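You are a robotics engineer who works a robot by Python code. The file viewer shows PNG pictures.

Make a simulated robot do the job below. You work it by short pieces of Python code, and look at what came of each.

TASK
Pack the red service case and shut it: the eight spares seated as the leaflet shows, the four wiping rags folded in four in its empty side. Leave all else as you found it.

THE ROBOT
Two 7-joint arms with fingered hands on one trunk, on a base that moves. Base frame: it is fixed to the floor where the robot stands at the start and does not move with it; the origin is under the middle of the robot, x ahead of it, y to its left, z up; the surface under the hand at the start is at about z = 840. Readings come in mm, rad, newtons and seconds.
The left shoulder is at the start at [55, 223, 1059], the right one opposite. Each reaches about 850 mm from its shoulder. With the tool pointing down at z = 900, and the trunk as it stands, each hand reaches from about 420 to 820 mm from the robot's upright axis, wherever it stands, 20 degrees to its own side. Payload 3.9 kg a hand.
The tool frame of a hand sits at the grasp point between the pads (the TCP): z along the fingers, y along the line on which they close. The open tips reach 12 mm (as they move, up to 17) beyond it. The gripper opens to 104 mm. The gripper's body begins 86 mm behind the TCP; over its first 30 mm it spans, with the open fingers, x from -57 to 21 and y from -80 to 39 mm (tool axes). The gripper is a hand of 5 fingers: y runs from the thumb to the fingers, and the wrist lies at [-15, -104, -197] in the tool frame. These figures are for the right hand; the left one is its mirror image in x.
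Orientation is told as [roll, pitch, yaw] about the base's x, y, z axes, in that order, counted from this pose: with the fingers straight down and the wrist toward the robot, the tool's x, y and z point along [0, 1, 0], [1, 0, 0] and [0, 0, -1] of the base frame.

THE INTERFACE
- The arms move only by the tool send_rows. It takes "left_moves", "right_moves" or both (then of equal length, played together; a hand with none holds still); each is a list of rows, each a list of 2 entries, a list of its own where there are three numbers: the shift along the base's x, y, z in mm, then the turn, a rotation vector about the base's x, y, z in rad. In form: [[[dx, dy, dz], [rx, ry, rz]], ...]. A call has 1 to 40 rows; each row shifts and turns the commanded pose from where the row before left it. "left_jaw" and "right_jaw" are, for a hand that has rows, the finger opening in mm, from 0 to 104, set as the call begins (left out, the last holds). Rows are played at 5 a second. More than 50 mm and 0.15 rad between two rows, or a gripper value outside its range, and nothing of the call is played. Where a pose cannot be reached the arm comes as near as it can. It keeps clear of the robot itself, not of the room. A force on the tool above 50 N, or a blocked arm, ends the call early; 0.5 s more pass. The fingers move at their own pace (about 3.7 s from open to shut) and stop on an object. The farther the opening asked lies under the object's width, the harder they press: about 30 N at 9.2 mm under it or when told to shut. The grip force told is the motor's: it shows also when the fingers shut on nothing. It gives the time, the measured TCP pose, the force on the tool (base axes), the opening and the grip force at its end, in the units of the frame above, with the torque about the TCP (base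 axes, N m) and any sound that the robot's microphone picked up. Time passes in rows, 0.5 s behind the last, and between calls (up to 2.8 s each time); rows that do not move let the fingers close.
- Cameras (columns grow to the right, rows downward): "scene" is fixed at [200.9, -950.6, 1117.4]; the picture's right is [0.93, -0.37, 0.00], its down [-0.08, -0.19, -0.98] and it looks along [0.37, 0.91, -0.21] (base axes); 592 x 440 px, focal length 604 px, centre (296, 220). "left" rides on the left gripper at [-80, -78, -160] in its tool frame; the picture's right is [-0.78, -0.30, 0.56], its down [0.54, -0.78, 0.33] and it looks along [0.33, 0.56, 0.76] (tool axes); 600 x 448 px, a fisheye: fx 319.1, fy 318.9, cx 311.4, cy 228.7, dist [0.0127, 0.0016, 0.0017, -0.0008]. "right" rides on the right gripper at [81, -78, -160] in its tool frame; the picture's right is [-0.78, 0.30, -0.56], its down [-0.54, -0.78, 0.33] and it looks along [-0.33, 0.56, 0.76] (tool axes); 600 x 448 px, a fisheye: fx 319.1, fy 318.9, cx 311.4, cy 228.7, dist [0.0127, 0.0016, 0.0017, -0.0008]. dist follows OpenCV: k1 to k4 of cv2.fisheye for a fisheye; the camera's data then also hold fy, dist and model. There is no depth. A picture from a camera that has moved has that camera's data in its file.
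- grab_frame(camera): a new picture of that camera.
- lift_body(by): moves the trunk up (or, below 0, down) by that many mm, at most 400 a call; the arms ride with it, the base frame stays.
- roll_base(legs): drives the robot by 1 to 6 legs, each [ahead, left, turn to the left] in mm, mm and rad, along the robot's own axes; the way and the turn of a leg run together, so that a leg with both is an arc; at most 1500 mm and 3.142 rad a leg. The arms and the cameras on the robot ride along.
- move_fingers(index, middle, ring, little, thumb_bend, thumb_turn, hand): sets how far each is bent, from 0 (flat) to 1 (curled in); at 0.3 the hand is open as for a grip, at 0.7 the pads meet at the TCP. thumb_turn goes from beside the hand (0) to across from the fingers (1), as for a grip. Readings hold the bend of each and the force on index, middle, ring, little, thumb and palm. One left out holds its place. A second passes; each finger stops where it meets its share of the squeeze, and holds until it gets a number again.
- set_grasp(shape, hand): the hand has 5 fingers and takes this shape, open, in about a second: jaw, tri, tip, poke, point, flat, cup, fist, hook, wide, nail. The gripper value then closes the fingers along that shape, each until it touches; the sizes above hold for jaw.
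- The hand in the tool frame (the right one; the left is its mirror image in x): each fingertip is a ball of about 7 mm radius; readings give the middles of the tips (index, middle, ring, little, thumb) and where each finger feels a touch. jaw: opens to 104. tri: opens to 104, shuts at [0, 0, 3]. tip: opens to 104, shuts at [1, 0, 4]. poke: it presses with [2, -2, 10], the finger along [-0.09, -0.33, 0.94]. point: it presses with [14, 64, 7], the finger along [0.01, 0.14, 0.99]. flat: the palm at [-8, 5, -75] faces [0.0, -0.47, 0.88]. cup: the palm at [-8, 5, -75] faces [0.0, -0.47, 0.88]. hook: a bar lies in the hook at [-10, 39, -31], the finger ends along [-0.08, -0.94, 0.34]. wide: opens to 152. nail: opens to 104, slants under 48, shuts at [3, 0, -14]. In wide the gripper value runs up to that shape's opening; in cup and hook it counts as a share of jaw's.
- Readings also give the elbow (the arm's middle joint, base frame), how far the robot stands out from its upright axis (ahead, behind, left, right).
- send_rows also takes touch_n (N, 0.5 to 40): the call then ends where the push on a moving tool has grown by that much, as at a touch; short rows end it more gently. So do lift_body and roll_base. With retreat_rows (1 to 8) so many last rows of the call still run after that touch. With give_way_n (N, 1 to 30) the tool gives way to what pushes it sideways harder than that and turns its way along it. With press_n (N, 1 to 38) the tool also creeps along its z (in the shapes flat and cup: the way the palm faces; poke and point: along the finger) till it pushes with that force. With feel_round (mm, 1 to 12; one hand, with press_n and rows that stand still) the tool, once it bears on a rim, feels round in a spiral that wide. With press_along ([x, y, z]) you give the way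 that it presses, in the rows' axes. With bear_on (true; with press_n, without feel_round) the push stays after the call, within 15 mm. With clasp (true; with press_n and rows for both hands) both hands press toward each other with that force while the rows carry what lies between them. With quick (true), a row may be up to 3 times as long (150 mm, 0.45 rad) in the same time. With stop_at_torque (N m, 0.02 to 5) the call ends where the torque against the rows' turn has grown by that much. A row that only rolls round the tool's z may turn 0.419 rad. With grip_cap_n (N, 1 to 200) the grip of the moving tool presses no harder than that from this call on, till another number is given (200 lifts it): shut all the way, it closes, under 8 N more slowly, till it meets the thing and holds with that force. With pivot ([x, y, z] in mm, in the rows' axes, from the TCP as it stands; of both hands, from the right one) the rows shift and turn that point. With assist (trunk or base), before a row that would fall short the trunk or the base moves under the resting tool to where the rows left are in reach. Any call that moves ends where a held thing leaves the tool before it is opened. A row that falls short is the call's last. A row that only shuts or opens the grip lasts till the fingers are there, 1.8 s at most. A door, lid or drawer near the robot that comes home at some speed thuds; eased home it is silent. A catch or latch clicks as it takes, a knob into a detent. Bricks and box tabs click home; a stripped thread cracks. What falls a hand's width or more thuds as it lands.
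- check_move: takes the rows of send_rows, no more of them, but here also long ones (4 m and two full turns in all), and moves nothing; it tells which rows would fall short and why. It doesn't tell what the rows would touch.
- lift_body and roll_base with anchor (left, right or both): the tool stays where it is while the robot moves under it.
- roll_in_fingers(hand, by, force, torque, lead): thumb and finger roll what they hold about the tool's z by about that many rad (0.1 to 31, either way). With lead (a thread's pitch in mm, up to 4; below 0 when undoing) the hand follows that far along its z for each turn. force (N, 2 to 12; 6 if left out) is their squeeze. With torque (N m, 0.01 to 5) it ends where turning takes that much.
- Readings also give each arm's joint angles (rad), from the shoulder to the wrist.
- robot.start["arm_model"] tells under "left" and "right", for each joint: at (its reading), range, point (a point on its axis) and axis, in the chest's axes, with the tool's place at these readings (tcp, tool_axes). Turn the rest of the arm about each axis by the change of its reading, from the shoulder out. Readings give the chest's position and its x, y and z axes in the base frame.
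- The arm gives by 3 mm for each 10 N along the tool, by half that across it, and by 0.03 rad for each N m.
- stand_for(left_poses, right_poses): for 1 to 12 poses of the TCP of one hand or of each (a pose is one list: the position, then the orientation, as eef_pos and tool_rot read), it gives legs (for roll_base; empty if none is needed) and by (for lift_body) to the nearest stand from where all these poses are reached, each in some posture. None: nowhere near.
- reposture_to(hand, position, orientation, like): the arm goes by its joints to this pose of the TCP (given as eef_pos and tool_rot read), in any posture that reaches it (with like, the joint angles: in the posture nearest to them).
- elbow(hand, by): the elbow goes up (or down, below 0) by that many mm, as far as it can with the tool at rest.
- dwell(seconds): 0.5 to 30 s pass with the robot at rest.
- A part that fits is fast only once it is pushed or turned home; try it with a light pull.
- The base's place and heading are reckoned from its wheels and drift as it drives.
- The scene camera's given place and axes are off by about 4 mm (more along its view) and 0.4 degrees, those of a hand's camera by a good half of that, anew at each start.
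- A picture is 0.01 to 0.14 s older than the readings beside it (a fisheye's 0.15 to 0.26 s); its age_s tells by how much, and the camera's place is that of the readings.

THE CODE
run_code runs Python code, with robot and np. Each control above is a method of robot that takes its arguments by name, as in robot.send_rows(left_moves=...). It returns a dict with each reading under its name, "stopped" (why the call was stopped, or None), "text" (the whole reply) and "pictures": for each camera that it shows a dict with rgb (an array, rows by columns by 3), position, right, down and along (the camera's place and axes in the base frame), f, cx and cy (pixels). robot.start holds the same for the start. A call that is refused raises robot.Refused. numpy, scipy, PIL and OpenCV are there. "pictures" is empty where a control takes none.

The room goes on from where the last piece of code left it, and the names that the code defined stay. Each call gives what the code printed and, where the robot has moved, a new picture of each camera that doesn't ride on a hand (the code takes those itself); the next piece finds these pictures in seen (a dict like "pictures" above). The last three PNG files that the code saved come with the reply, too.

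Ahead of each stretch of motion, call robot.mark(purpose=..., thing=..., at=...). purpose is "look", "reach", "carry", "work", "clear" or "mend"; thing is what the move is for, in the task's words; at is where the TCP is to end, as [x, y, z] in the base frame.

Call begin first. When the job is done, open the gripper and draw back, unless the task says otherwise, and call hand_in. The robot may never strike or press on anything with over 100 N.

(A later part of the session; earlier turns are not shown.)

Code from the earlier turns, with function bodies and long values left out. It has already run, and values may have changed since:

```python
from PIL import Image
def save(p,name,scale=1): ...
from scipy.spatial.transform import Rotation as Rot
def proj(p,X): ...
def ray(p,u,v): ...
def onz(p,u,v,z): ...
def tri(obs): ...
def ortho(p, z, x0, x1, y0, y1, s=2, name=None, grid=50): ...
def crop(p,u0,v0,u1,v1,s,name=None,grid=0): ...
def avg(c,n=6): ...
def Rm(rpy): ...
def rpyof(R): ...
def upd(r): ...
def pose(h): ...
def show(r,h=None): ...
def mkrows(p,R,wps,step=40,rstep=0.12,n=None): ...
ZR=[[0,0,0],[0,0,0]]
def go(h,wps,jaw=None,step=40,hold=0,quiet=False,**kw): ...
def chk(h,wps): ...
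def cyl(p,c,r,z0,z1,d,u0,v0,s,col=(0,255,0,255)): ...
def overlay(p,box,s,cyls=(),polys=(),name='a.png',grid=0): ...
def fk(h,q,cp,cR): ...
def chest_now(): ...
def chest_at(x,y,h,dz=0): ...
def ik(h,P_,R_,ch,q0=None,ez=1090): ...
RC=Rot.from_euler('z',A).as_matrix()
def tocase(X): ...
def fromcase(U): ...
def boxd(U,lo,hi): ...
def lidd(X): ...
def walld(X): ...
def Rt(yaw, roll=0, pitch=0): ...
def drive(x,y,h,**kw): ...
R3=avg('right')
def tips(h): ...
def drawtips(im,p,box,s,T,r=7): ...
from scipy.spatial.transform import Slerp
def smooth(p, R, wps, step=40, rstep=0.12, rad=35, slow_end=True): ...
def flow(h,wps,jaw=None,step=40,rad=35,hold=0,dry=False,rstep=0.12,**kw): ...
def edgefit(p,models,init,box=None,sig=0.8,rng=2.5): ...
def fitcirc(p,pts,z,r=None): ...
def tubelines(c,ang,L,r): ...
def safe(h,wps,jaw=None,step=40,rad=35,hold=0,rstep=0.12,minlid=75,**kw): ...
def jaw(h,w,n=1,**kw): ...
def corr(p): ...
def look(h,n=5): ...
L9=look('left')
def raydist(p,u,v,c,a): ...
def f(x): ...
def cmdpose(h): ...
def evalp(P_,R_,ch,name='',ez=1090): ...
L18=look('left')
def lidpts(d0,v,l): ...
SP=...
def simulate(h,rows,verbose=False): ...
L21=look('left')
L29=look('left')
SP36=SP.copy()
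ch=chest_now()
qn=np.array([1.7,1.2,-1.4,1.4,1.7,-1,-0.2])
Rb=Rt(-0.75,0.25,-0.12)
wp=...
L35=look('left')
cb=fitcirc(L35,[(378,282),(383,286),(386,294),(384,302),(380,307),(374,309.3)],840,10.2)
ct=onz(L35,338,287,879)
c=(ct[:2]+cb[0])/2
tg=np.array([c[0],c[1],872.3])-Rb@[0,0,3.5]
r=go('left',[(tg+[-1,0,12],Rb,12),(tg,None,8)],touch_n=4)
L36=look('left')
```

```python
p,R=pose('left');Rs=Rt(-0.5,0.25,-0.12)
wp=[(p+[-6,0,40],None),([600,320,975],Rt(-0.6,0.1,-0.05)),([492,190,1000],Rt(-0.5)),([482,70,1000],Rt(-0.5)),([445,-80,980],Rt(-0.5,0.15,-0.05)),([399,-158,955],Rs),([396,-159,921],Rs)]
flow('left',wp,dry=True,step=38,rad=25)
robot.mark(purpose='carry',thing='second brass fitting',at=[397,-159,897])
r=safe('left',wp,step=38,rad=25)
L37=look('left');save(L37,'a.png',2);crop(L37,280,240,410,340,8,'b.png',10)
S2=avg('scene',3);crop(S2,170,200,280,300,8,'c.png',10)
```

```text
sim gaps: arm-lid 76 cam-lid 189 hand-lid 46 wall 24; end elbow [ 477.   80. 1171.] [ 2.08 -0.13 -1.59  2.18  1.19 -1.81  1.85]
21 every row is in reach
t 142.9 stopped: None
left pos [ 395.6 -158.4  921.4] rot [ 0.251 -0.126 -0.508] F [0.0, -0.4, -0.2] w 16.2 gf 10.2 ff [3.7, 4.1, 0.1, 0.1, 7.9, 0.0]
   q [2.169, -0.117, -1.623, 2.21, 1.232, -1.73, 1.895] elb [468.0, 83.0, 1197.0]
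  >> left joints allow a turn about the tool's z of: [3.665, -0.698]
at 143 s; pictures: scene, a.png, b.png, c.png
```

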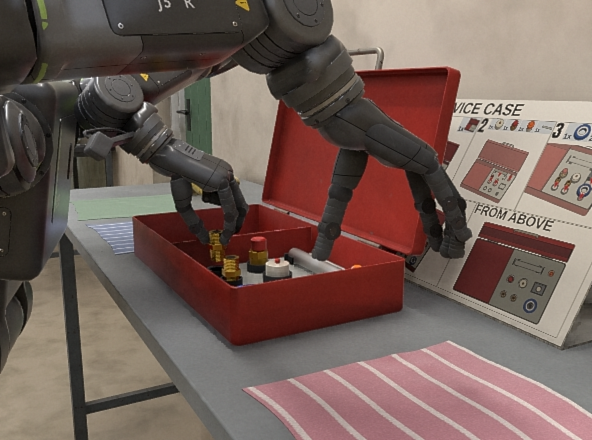

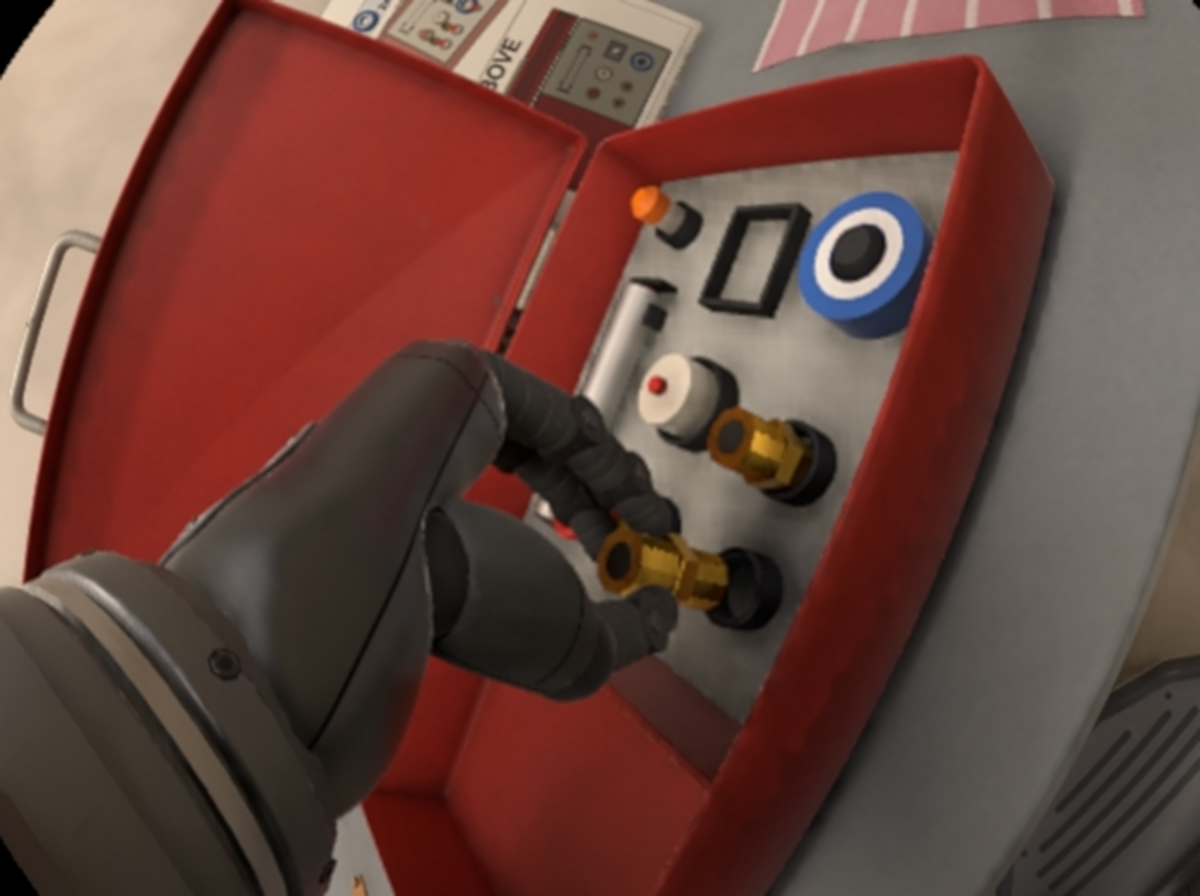

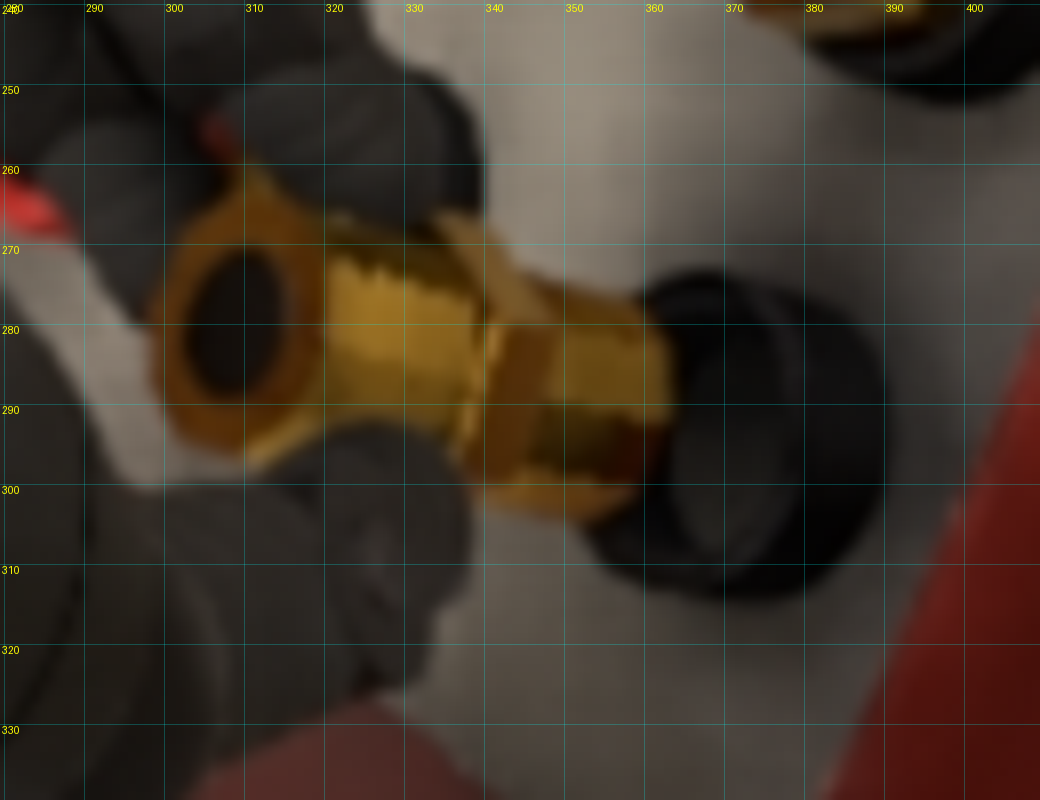

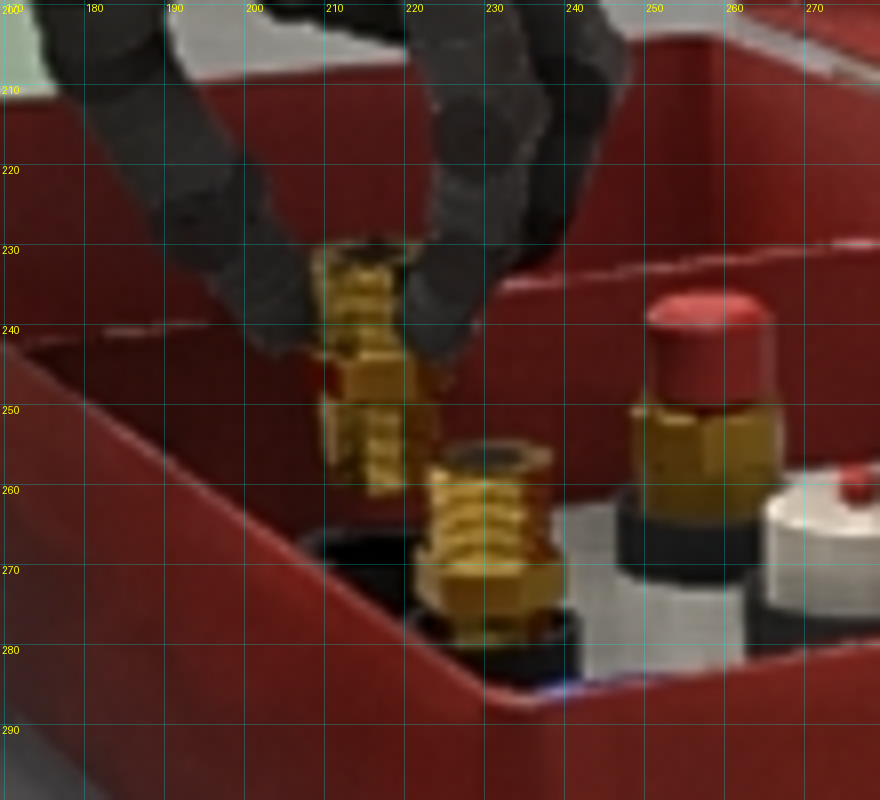

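```python
zb=L37['tcp'][2]-35;print(L37['tcp'])
pb=fitcirc(L37,[(358,277),(362,281),(363.7,288),(362.5,295),(359,301.5),(353,305)],zb,10.2);print(pb,onz(L37,308.7,280.2,zb+39))
rb=fitcirc(L37,[(383,277.5),(389,283),(391.3,293),(389,303),(384,311),(375,315)],862,14.5);rt=fitcirc(L37,[(360,276),(367,273),(374,275),(352.5,306),(357,312)],875,14.5);print(rb,rt)
d=(0.5*rb[0]+0.5*rt[0])-pb[0];print(d)
look('left',1);p,R=pose('left')
if np.linalg.norm(d)<5:
    r=go('left',[(p+[d[0],d[1],-8],None,10),(p+[d[0],d[1],-26],None,3)],touch_n=3.5)
L38=look('left');crop(L38,280,240,400,340,7,'b.png',10)
S2=avg('scene',3);crop(S2,170,200,280,300,7,'c.png',10)
```

```text
[ 395.77333091 -158.29731071  921.53484314]
(array([ 399.2, -157.9]), np.float64(0.1)) [ 399.49652032 -157.95758396  925.53484314]
(array([ 398.7, -158.3]), np.float64(0.3)) (array([ 397.7, -158.6]), np.float64(0.3))
[-1.   -0.55]
t 145.0 stopped: None
left pos [ 394.6 -159.2  896.3] rot [ 0.251 -0.126 -0.508] F [0.2, 0.0, 2.5] w 16.5 gf 9.8 ff [4.4, 4.3, 0.0, 0.0, 8.4, 0.0]
   q [2.066, -0.141, -1.662, 2.217, 1.14, -1.78, 1.915] elb [478.0, 74.0, 1166.0]
  >> left joints allow a turn about the tool's z of: [3.665, -0.524]
at 145 s; pictures: scene, b.png, c.png
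```

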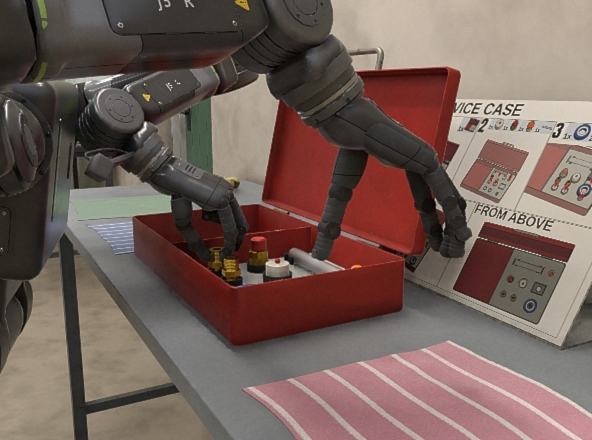

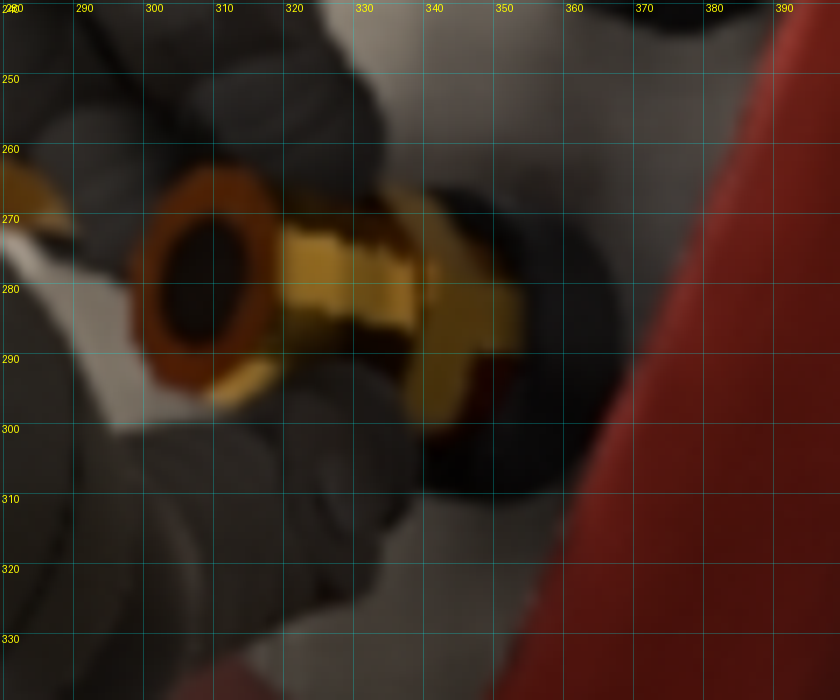

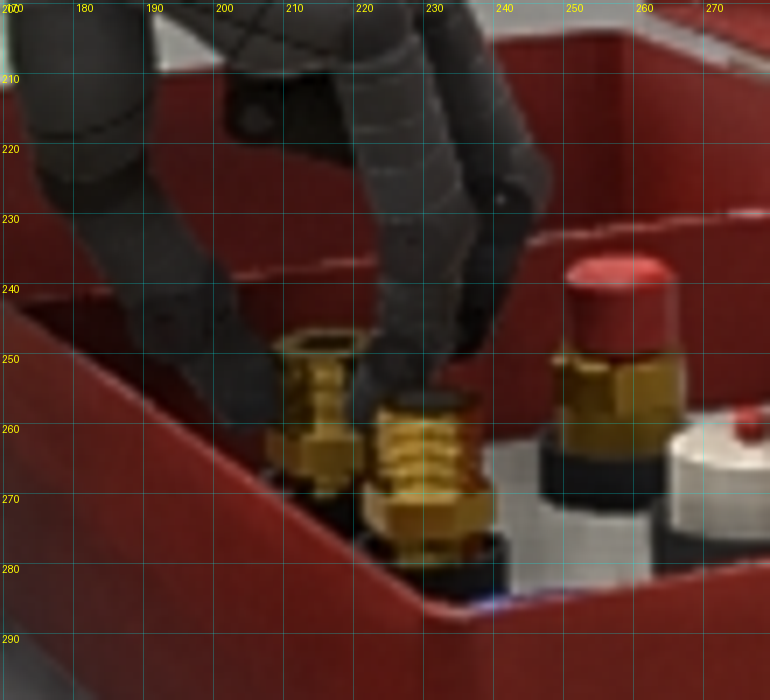

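```python
robot.mark(purpose='clear',thing='second brass fitting',at=[397,-159,945])
jaw('left',30)
look('left',1);p,R=pose('left')
r=go('left',[(p+[0,0,24],None,12)],quiet=True)
crop(L35,375,70,475,170,9,'a.png',10);crop(L9,360,25,440,105,9,'b.png',10)
for z in (864,866,868): print(z,[onz(L35,u,v,z)[:2].round(1) for u,v in [(419.5,85),(446,102),(407,144),(386,125)]])
print([onz(L35,u,v,840)[:2].round(1) for u,v in [(462,121),(427,161)]])
```

```text
t 146.5 stopped: None
left pos [ 394.5 -159.   895.4] rot [ 0.251 -0.126 -0.508] F [-0.2, -0.4, 0.4] w 30.8 gf 0.1 ff [0.1, 0.0, 0.0, 0.0, 0.0, 0.0]
   q [2.066, -0.141, -1.663, 2.217, 1.14, -1.78, 1.916] elb [478.0, 73.0, 1166.1]
  >> left joints allow a turn about the tool's z of: [3.665, -0.524]
[[-7.6, 22.3, 3.2], [9.0, 21.5, 4.2], [24.7, -7.2, -57.3], [35.9, -7.9, -63.3], [0.3, -21.9, 2.8]]
864 [array([756.7, 205.7]), array([728.5, 225.8]), array([754.8, 258.5]), array([781.4, 239.9])]
866 [array([754.9, 207.4]), array([727.1, 227.3]), array([753. , 259.6]), array([779.3, 241.3])]
868 [array([753.1, 209.2]), array([725.6, 228.8]), array([751.3, 260.7]), array([777.2, 242.6])]
[array([727.7, 227.3]), array([751.8, 260.9])]
at 147 s; pictures: scene, a.png, b.png
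```

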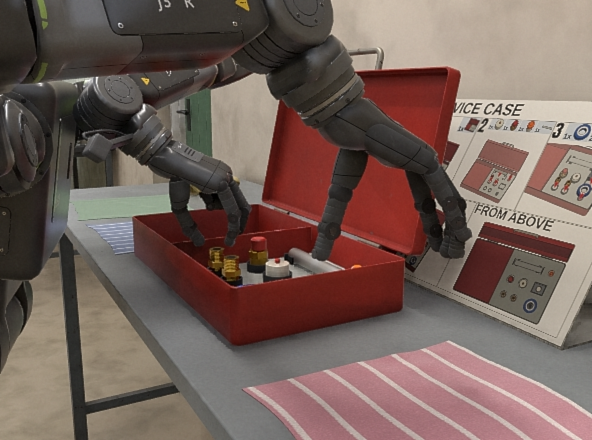

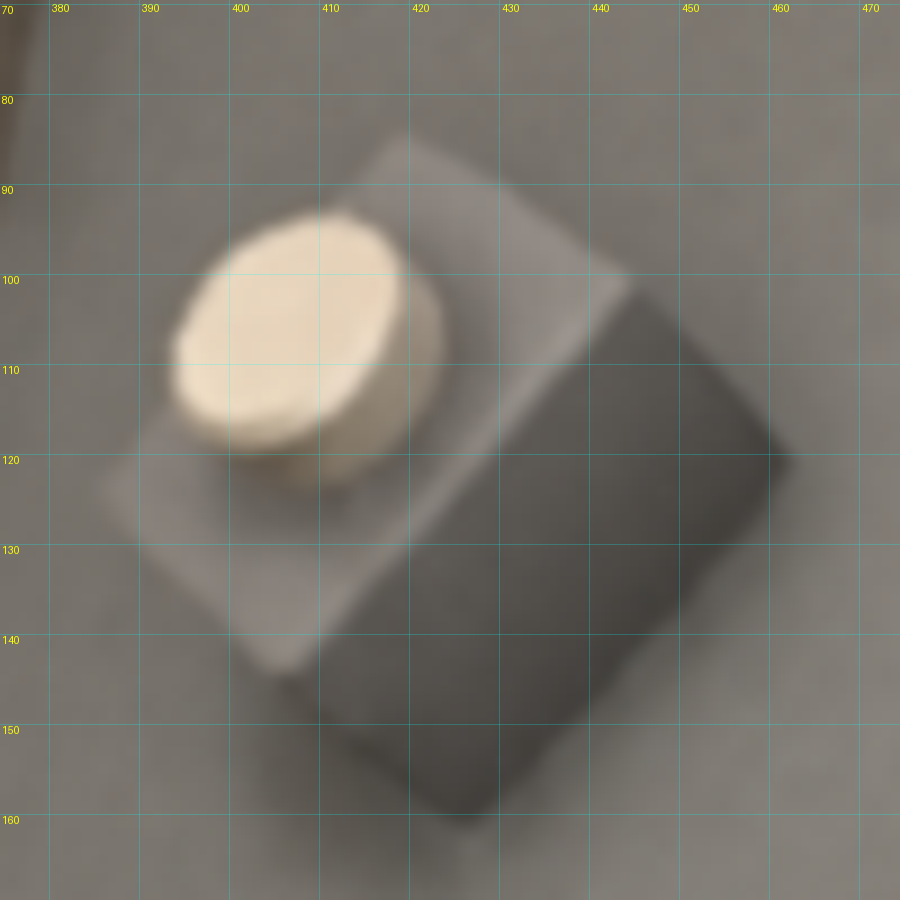

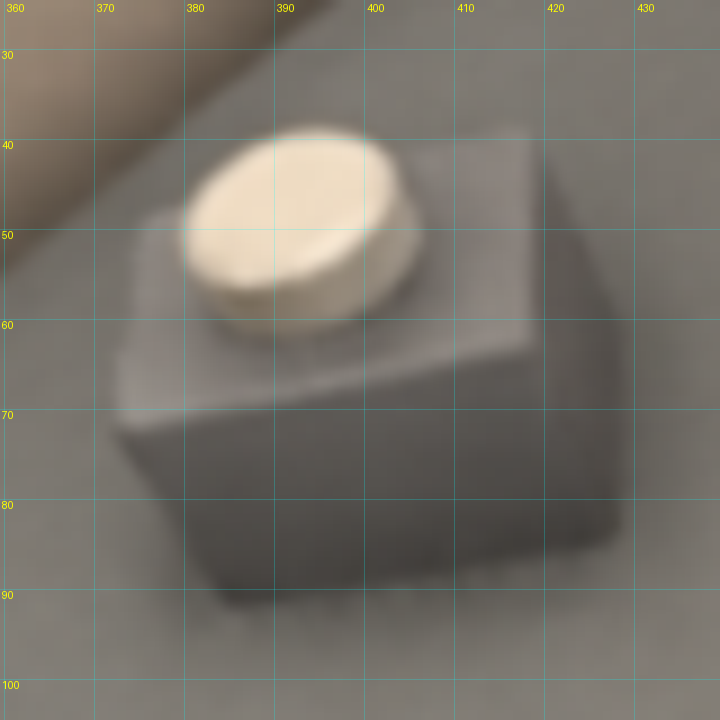

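```python
for ro,pi in ((0,0),(-0.15,0),(-0.25,0),(-0.15,-0.05)):
    Rs=Rt(0.118,ro,pi);print(ro,pi)
    flow('left',[([440,-200,950],None),([478,-281,940],Rs),([478,-281,883],Rs)],dry=True)
```

```text
0 0
sim gaps: arm-lid 87 cam-lid 215 hand-lid 71 wall 326; end elbow [ 459.   10. 1118.] [ 1.92 -0.35 -1.66  1.46  1.2  -1.73  2.04]
9 every row is in reach
-0.15 0
sim gaps: arm-lid 77 cam-lid 216 hand-lid 71 wall 326; end elbow [ 474.   33. 1111.] [ 1.89 -0.27 -1.65  1.6   1.11 -1.68  2.17]
10 every row is in reach
-0.25 0
sim gaps: arm-lid 65 cam-lid 217 hand-lid 71 wall 323; end elbow [ 482.   48. 1103.] [ 1.87 -0.22 -1.64  1.68  1.04 -1.64  2.25]
10 every row is in reach
-0.15 -0.05
sim gaps: arm-lid 81 cam-lid 223 hand-lid 73 wall 326; end elbow [ 471.   28. 1113.] [ 1.9  -0.28 -1.67  1.61  1.08 -1.7   2.19]
10 every row is in reach
at 147 s; pictures: scene
```

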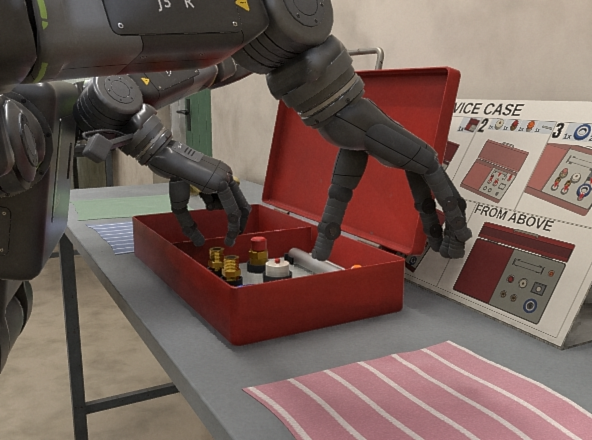

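```python
Rk=Rt(-0.645,-0.06,0)
wp=[([400,-157,955],None),([447,-80,980],Rt(-0.5,0.15,-0.05)),([482,70,1000],Rt(-0.5)),([492,190,1000],Rt(-0.55)),([590,245,980],Rk),([745,236,935],Rk),([752,234,897],Rk)]
flow('left',wp,dry=True,step=40,rad=25)
robot.mark(purpose='reach',thing='grey block spare',at=[753,234,864])
r=safe('left',wp,jaw=56,step=40,rad=25)
L39=look('left');save(L39,'a.png',2);crop(L39,280,220,420,360,7,'b.png',10)
```

```text
sim gaps: arm-lid 80 cam-lid 85 hand-lid 46 wall 22; end elbow [ 404.  427. 1055.] [ 1.68  1.05 -1.39  1.35  1.71 -1.08 -0.23]
19 every row is in reach
t 152.4 stopped: None
left pos [752.4 234.9 896.6] rot [-0.063  0.    -0.641] F [-0.1, -0.1, 0.0] w 55.0 gf 0.1 ff [0.1, 0.1, 0.1, 0.0, 0.0, 0.0]
   q [1.714, 1.059, -1.431, 1.356, 1.728, -1.07, -0.216] elb [404.0, 430.0, 1058.0]
  >> left joints allow a turn about the tool's z of: [1.047, -2.793]
at 152 s; pictures: scene, a.png, b.png
```

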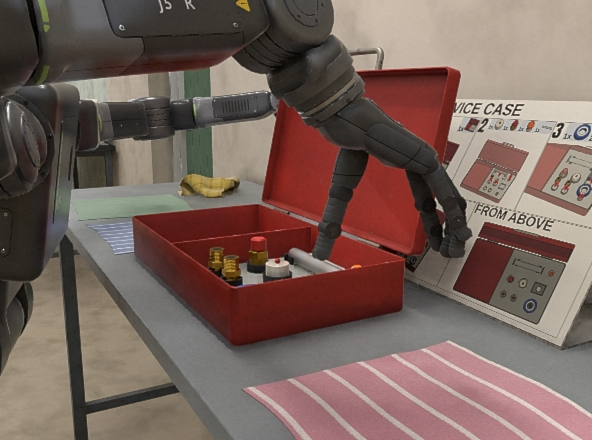

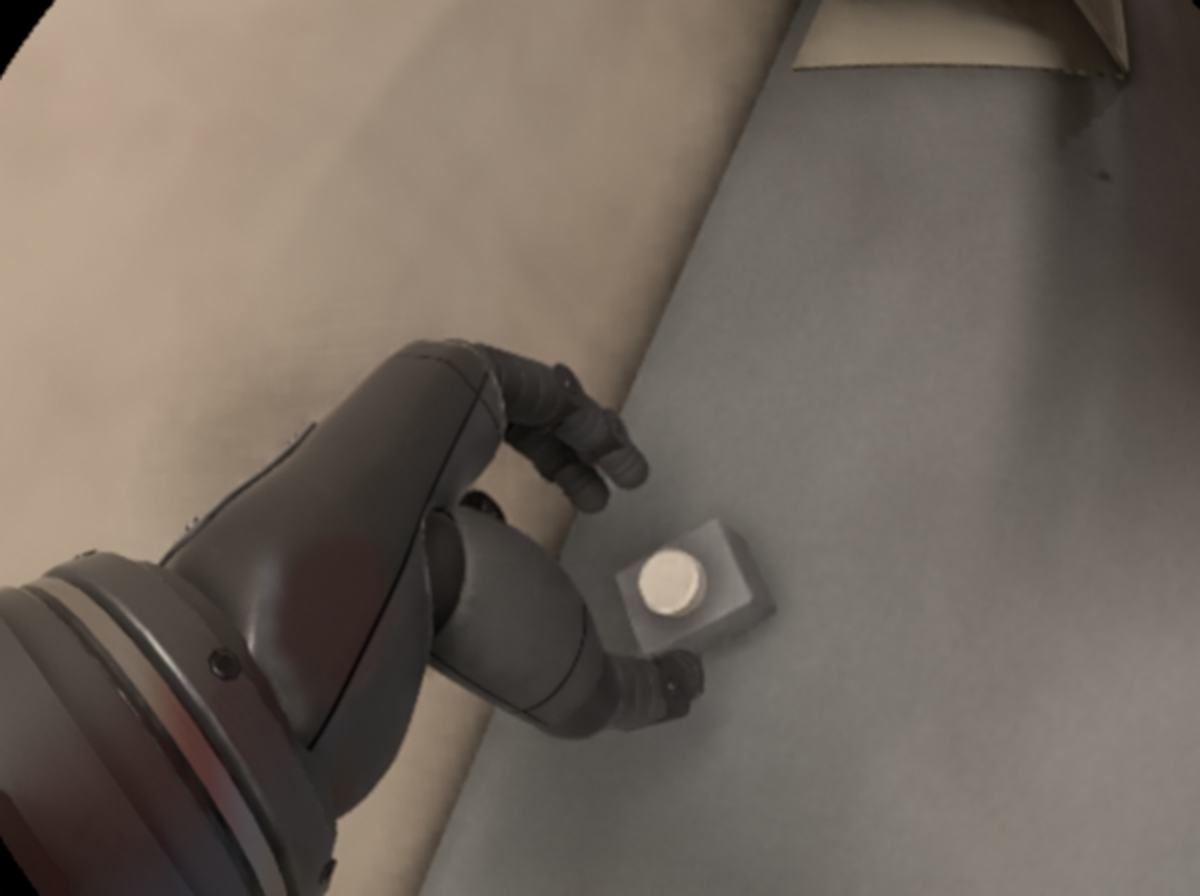

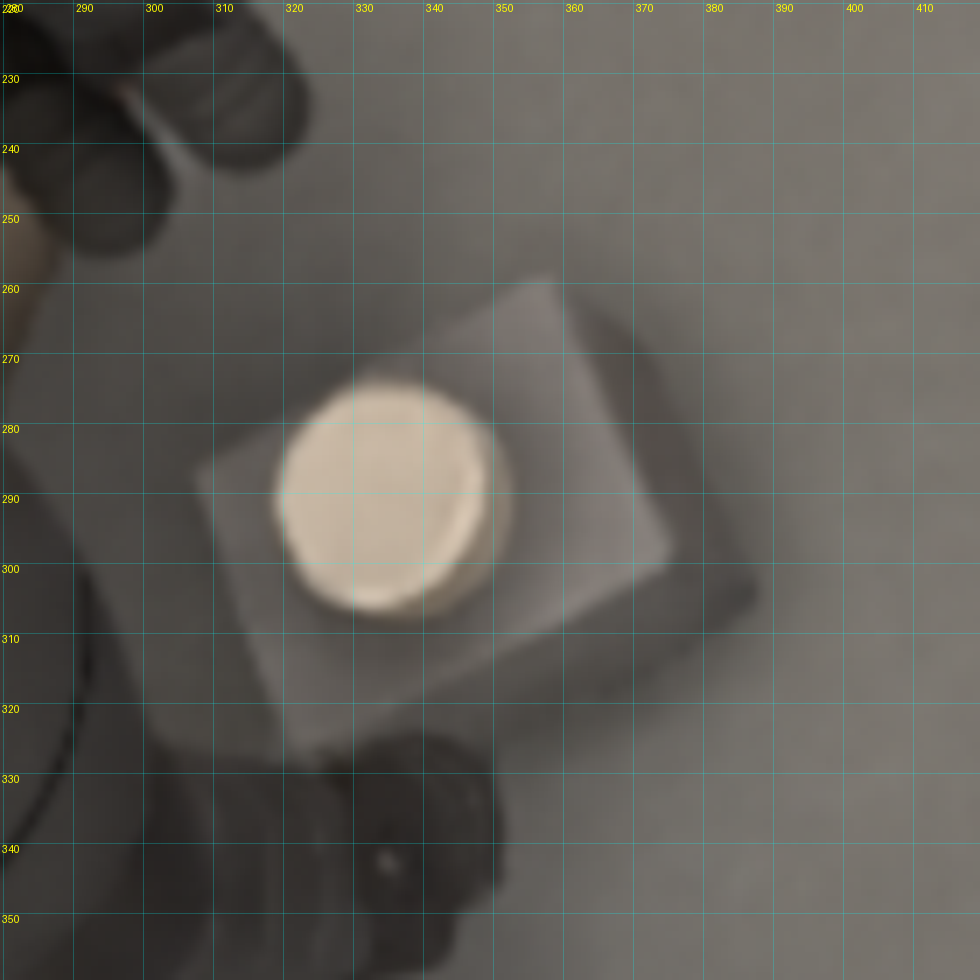

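```python
C=np.array([onz(L39,u,v,866.5)[:2] for u,v in [(358,258.5),(376.3,299.5),(321.5,328),(307,286.5)]]);print(C.round(1),onz(L39,388.3,305,840))
c=C.mean(0);e=(C[0]-C[1])+(C[3]-C[2]);f_=(C[3]-C[0])+(C[2]-C[1]);a=(np.arctan2(e[1],e[0])+np.arctan2(f_[1],f_[0])-np.pi/2)/2;print(c,a,np.linalg.norm(e)/2,np.linalg.norm(f_)/2)
Rk=Rt(a,-0.06,0);tg=np.array([c[0],c[1],860.5])-Rk@[0,0,3.5];print(tg)
r=go('left',[(tg+[0,0,14],Rk,14),(tg,None,8)],touch_n=4)
if not r['stopped']: jaw('left',20,grip_cap_n=12)
L40=look('left');crop(L40,270,220,400,350,7,'a.png',10)
```

```text
[[751.7 207.2]
 [725.5 226.5]
 [751.2 261.5]
 [778.3 241.7]] [725.84702014 226.14173094 840.        ]
[751.66232093 234.24146153] -0.6390306594777607 33.02353412664107 43.45824231287512
[751.7874935  234.409922   863.99370189]
t 154.1 stopped: None
left pos [751.4 234.  864.5] rot [-0.063  0.    -0.641] F [0.0, 0.0, 0.0] w 55.0 gf 0.1 ff [0.1, 0.1, 0.0, 0.0, 0.0, 0.1]
   q [1.648, 1.065, -1.435, 1.37, 1.716, -1.004, -0.225] elb [402.0, 431.1, 1046.0]
  >> left joints allow a turn about the tool's z of: [1.047, -2.793]
t 155.7 stopped: None
left pos [751.2 233.8 864.4] rot [-0.063  0.    -0.641] F [-0.3, -0.1, 0.2] w 28.5 gf 11.8 ff [5.9, 4.9, 0.0, 0.0, 10.9, 0.0]
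   q [1.646, 1.065, -1.435, 1.372, 1.716, -1.004, -0.225] elb [402.0, 431.1, 1046.0]
  >> left joints allow a turn about the tool's z of: [1.047, -2.793]
[[-8.9, 19.6, 3.9], [8.9, 21.1, 3.6], [23.8, -7.9, -61.4], [35.8, -7.5, -67.0], [0.3, -22.9, 3.3]]
at 156 s; pictures: scene, a.png
```

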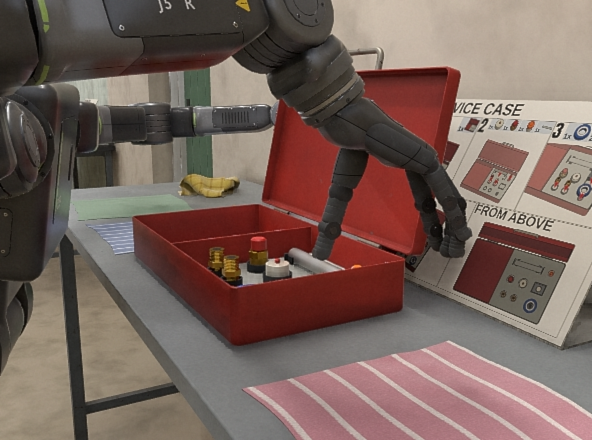

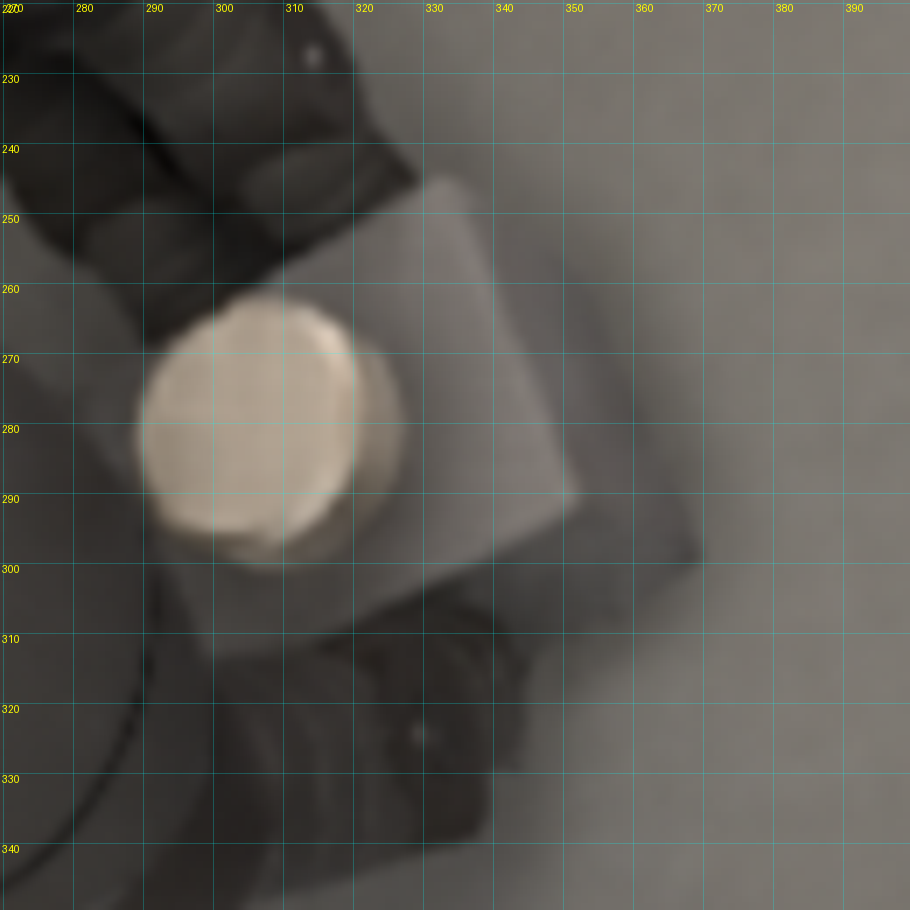

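```python
for n in ['L21','L22','L24','L29','L33','L37','L15','R0','R3']:
    print(n,proj(globals()[n],np.array([[201,-951,1117],[201,-951,800],[201,-951,400],[201,-951,0]])).round().tolist())
crop(L21,400,0,600,130,5,'a.png',20)
a=ortho(L29,840,250,720,-800,-330,1.5,None);b=ortho(R3,840,250,720,-800,-330,1.5,None)
im=Image.new('RGB',(1410,705));im.paste(a,(0,0));im.paste(b,(705,0));im.save('b.png')
```

```text
L21 [[276.0, -68.0], [302.0, 12.0], [327.0, 100.0], [345.0, 167.0]]
L22 [[239.0, -63.0], [266.0, 21.0], [295.0, 112.0], [316.0, 181.0]]
L24 [[696.0, -45.0], [660.0, 99.0], [599.0, 219.0], [552.0, 286.0]]
L29 [[444.0, -253.0], [532.0, -94.0], [565.0, 49.0], [569.0, 128.0]]
L33 [[580.0, -237.0], [620.0, -71.0], [611.0, 74.0], [592.0, 154.0]]
L37 [[555.0, -317.0], [670.0, -151.0], [698.0, 20.0], [689.0, 117.0]]
L15 [[465.0, -172.0], [521.0, -78.0], [562.0, 31.0], [579.0, 115.0]]
R0 [[616.0, 554.0], [450.0, 532.0], [326.0, 487.0], [263.0, 454.0]]
R3 [[618.0, 541.0], [440.0, 518.0], [315.0, 473.0], [254.0, 442.0]]
at 156 s; pictures: a.png, b.png
```

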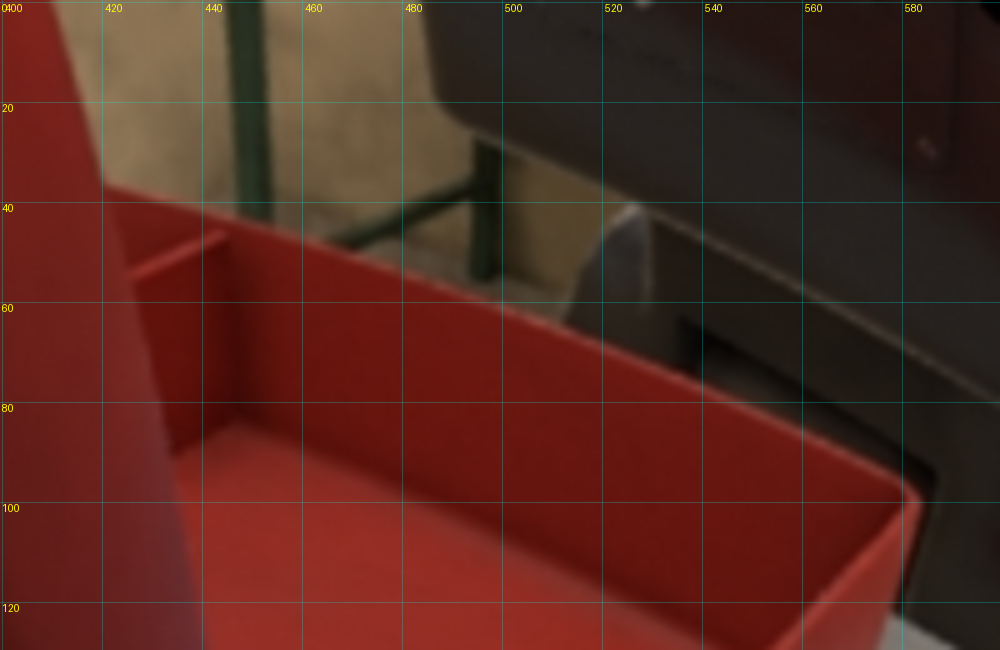

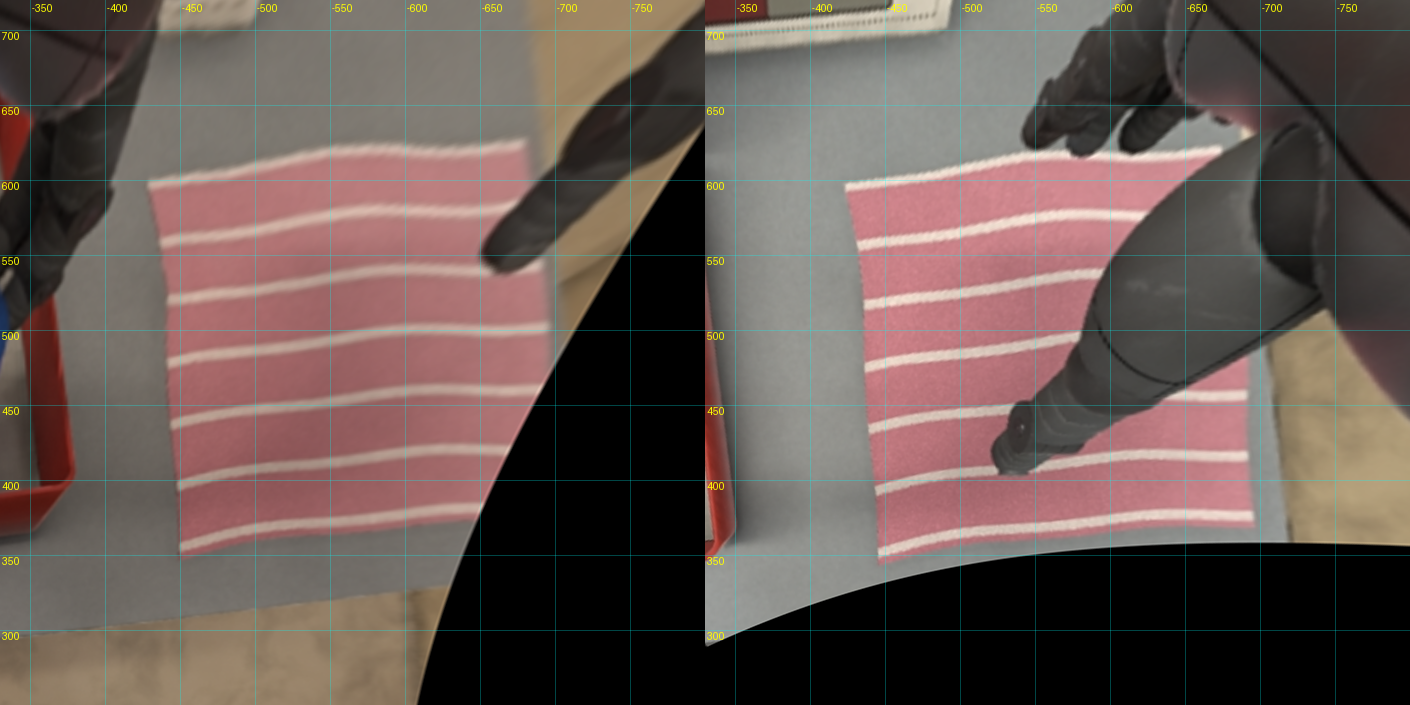

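```python
print('green legs',onz(L21,496,55,0))
def pad(rows,n): return rows+[ZR]*(n-len(rows))
def both(wl,wr,step=38,rad=25,jl=None,jr=None,dry=False,stretch=False,hold=0,**kw):
    a={}
    rl=smooth(*pose('left'),wl,step,0.12,rad) if wl else [];rr=smooth(*pose('right'),wr,step,0.12,rad) if wr else []
    n=max(len(rl),len(rr))
    if stretch:
        def res(rows):
            m=len(rows);D=np.r_[np.zeros((1,3)),np.cumsum([x[0] for x in rows],0)];Q=[Rot.identity()]
            for x in rows:Q.append(Rot.from_rotvec(x[1])*Q[-1])
            t=np.linspace(0,m,n+1);X=np.array([np.interp(t,np.arange(m+1),D[:,k]) for k in range(3)]).T;S=Slerp(np.arange(m+1),Rot.concatenate(Q))(t)
            return [[(X[i+1]-X[i]).tolist(),(S[i+1]*S[i].inv()).as_rotvec().tolist()] for i in range(n)]
        rl=res(rl) if rl else rl;rr=res(rr) if rr else rr
    a=dict(left_moves=pad(rl,n+hold),right_moves=pad(rr,n+hold))
    t=robot.check_move(**a)['text'];ok='every row is in reach' in t.split('\n')[0]
    if dry or not ok:
        print(n,'rows',t[:700] if not ok else 'ok')
        if dry:
            if rl: simulate('left',rl)
            if rr: simulate('right',rr)
            return ok
        raise RuntimeError('reach')
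    if jl is not None:a['left_jaw']=jl
    if jr is not None:a['right_jaw']=jr
    r=upd(robot.send_rows(**a,**kw));show(r);return r
p,R=pose('left');look('right',1);Rs=Rt(0.118,-0.06,0)
wl=[(p+[-4,0,50],None),([590,245,980],Rk),([492,190,1000],Rt(-0.55)),([482,70,1000],Rt(-0.5)),([478,-120,975],Rt(-0.2,-0.06)),([478,-280,945],Rs),([478,-281,908],Rs)]
wr=[([480,-590,990],Rt(0))]
both(wl,wr,dry=True)
robot.mark(purpose='carry',thing='grey block spare',at=[478,-281,886])
r=both(wl,wr)
L41=look('left');save(L41,'a.png',2);crop(L41,270,220,410,350,7,'b.png',10)
R6=look('right');save(R6,'c.png',2)
```

```text
green legs [-1452.18643515 -1310.78402154     0.        ]
23 rows ok
sim gaps: arm-lid 65 cam-lid 83 hand-lid 47 wall 27; end elbow [ 461.   21. 1136.] [ 1.99 -0.32 -1.63  1.5   1.24 -1.71  2.07]
sim gaps: arm-lid 316 cam-lid 256 hand-lid 207 wall 385; end elbow [  84. -579. 1109.] [ 0.39  1.71  0.04  1.69  1.76 -1.17 -0.02]
t 161.5 stopped: None
left pos [ 478.2 -281.5  907.9] rot [-0.058 -0.002  0.115] F [0.2, -0.4, -0.5] w 28.2 gf 12.0 ff [5.8, 4.8, 0.1, 0.1, 10.7, 0.0]
   q [2.011, -0.309, -1.658, 1.515, 1.262, -1.682, 2.086] elb [460.0, 23.0, 1146.0]
right pos [ 479.6 -589.8  991.7] rot [-0.002 -0.002  0.   ] F [0.1, -0.2, -0.1] w 103.8 gf 0.0 ff [0.0, 0.0, 0.0, 0.0, 0.0, 0.1]
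   q [0.386, 1.702, 0.056, 1.705, 1.737, -1.189, 0.0] elb [83.0, -581.0, 1108.0]
  >> left joints allow a turn about the tool's z of: [3.142, -0.175]
  >> right joints allow a turn about the tool's z of: [3.316, -1.92]
at 161 s; pictures: scene, a.png, b.png, c.png
```

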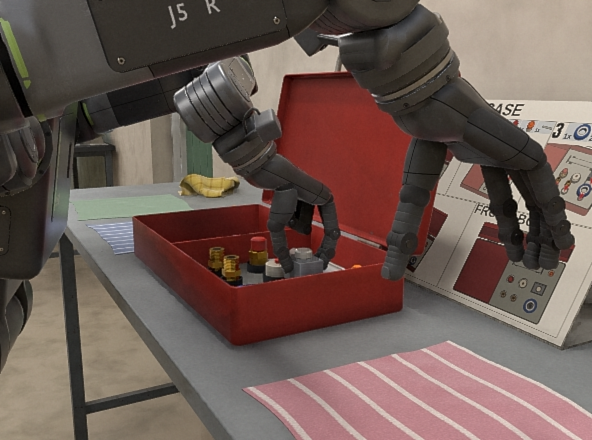

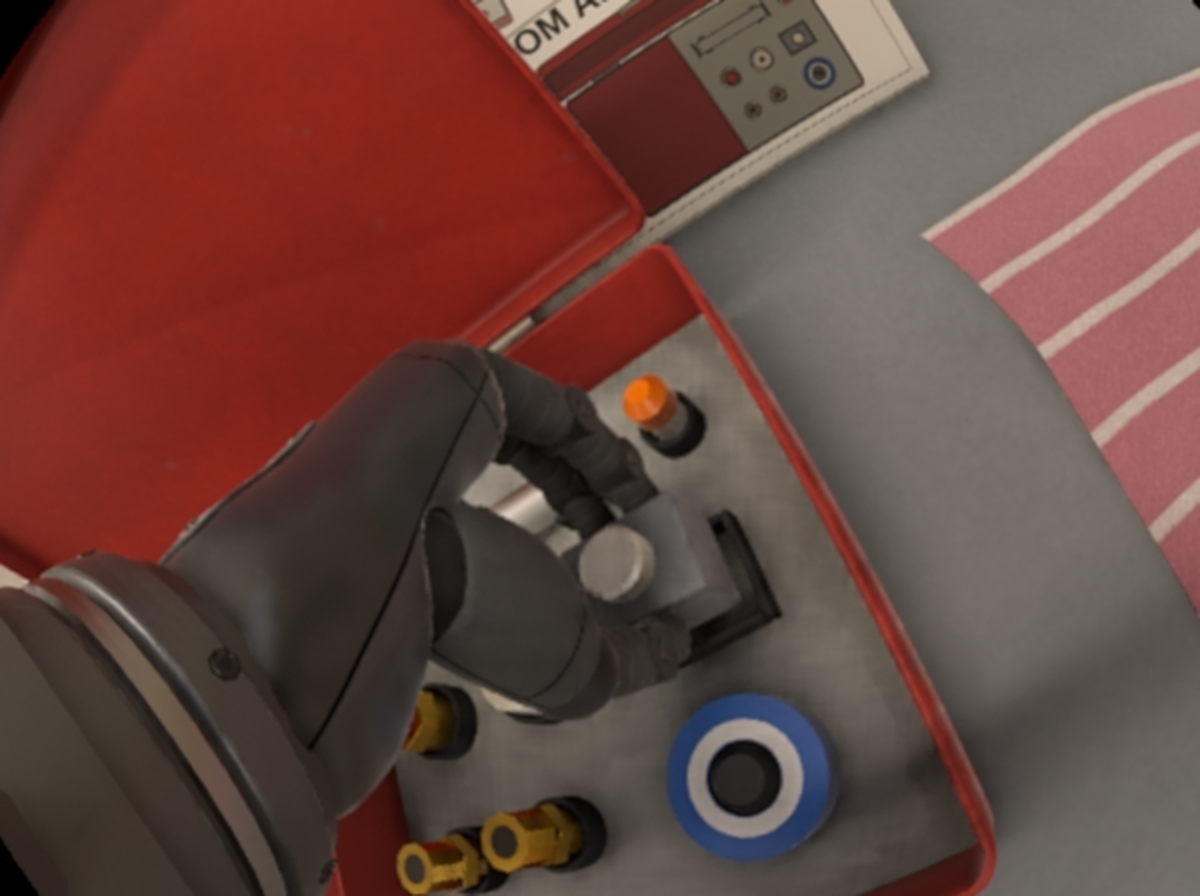

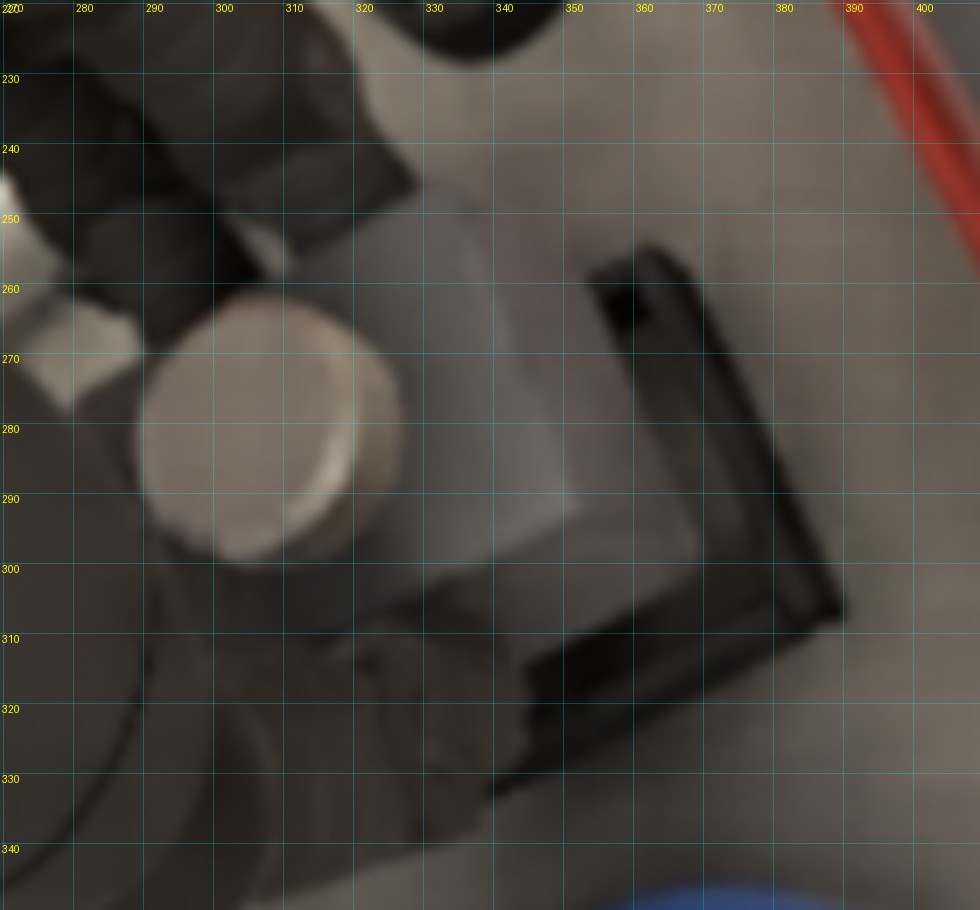

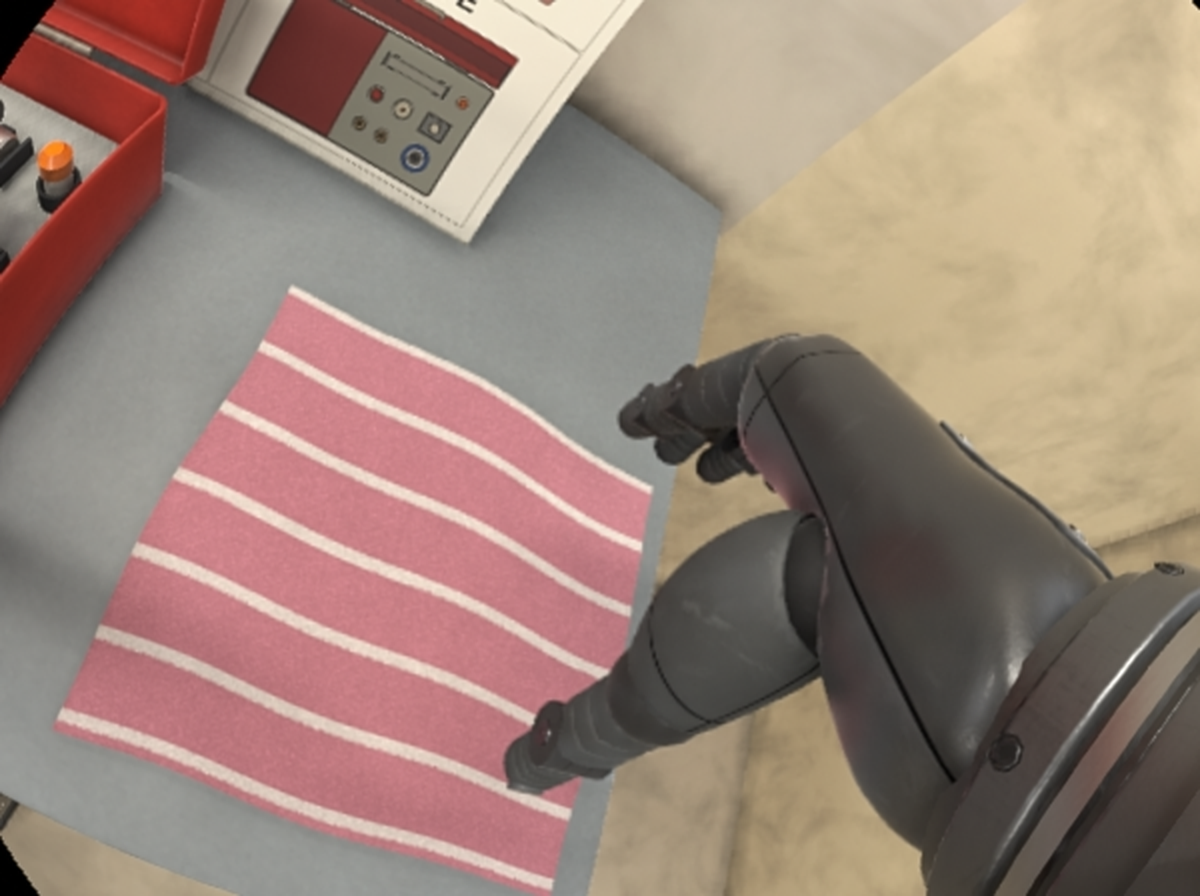

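```python
zb=L41['tcp'][2]-24.4;print(L41['tcp'],zb)
def U(X): return (np.asarray(X)-[478,-281,0])@RC
print('block corner near-right',U(onz(L41,370.3,300,zb)).round(1),'right edge',U(onz(L41,353,259,zb)).round(1),'near edge',U(onz(L41,344.5,315,zb)).round(1))
print('block top',[U(onz(L41,u,v,zb+26.5)).round(1) for u,v in [(352.5,292.5),(333,244.5),(312,313)]])
print('frame foot near-right',U(onz(L41,391,308,862)).round(1),'far-right',U(onz(L41,367.5,257.5,862)).round(1),'near edge',U(onz(L41,339,334.5,862)).round(1),'top far-right',U(onz(L41,362.5,254,872)).round(1))
print('L18 frame',[U(onz(L18,u,v,z)).round(1) for u,v,z in [(437.5,396,862),(368,446,862),(335.5,392,872),(396,343.5,872)]])
```

```text
[ 478.26234506 -281.68760455  907.85686196] 883.4568619614528
block corner near-right [-16.8 -21.  883.5] right edge [ 14.8 -21.4 883.5] near edge [-17.6  -1.1 883.5]
block top [array([-16.7, -20.3, 910. ]), array([ 16.9, -20.6, 910. ]), array([-16.1,   7.7, 910. ])]
frame foot near-right [-21.9 -26.5 862. ] far-right [ 20.5 -26.3 862. ] near edge [-21.9  16.2 862. ] top far-right [ 20.1 -26.3 872. ]
L18 frame [array([-21.4, -27.5, 862. ]), array([-21.4,  25.9, 862. ]), array([ 19. ,  23.3, 872. ]), array([ 18.9, -27.8, 872. ])]
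at 161 s; pictures: none, as the robot has not moved
```

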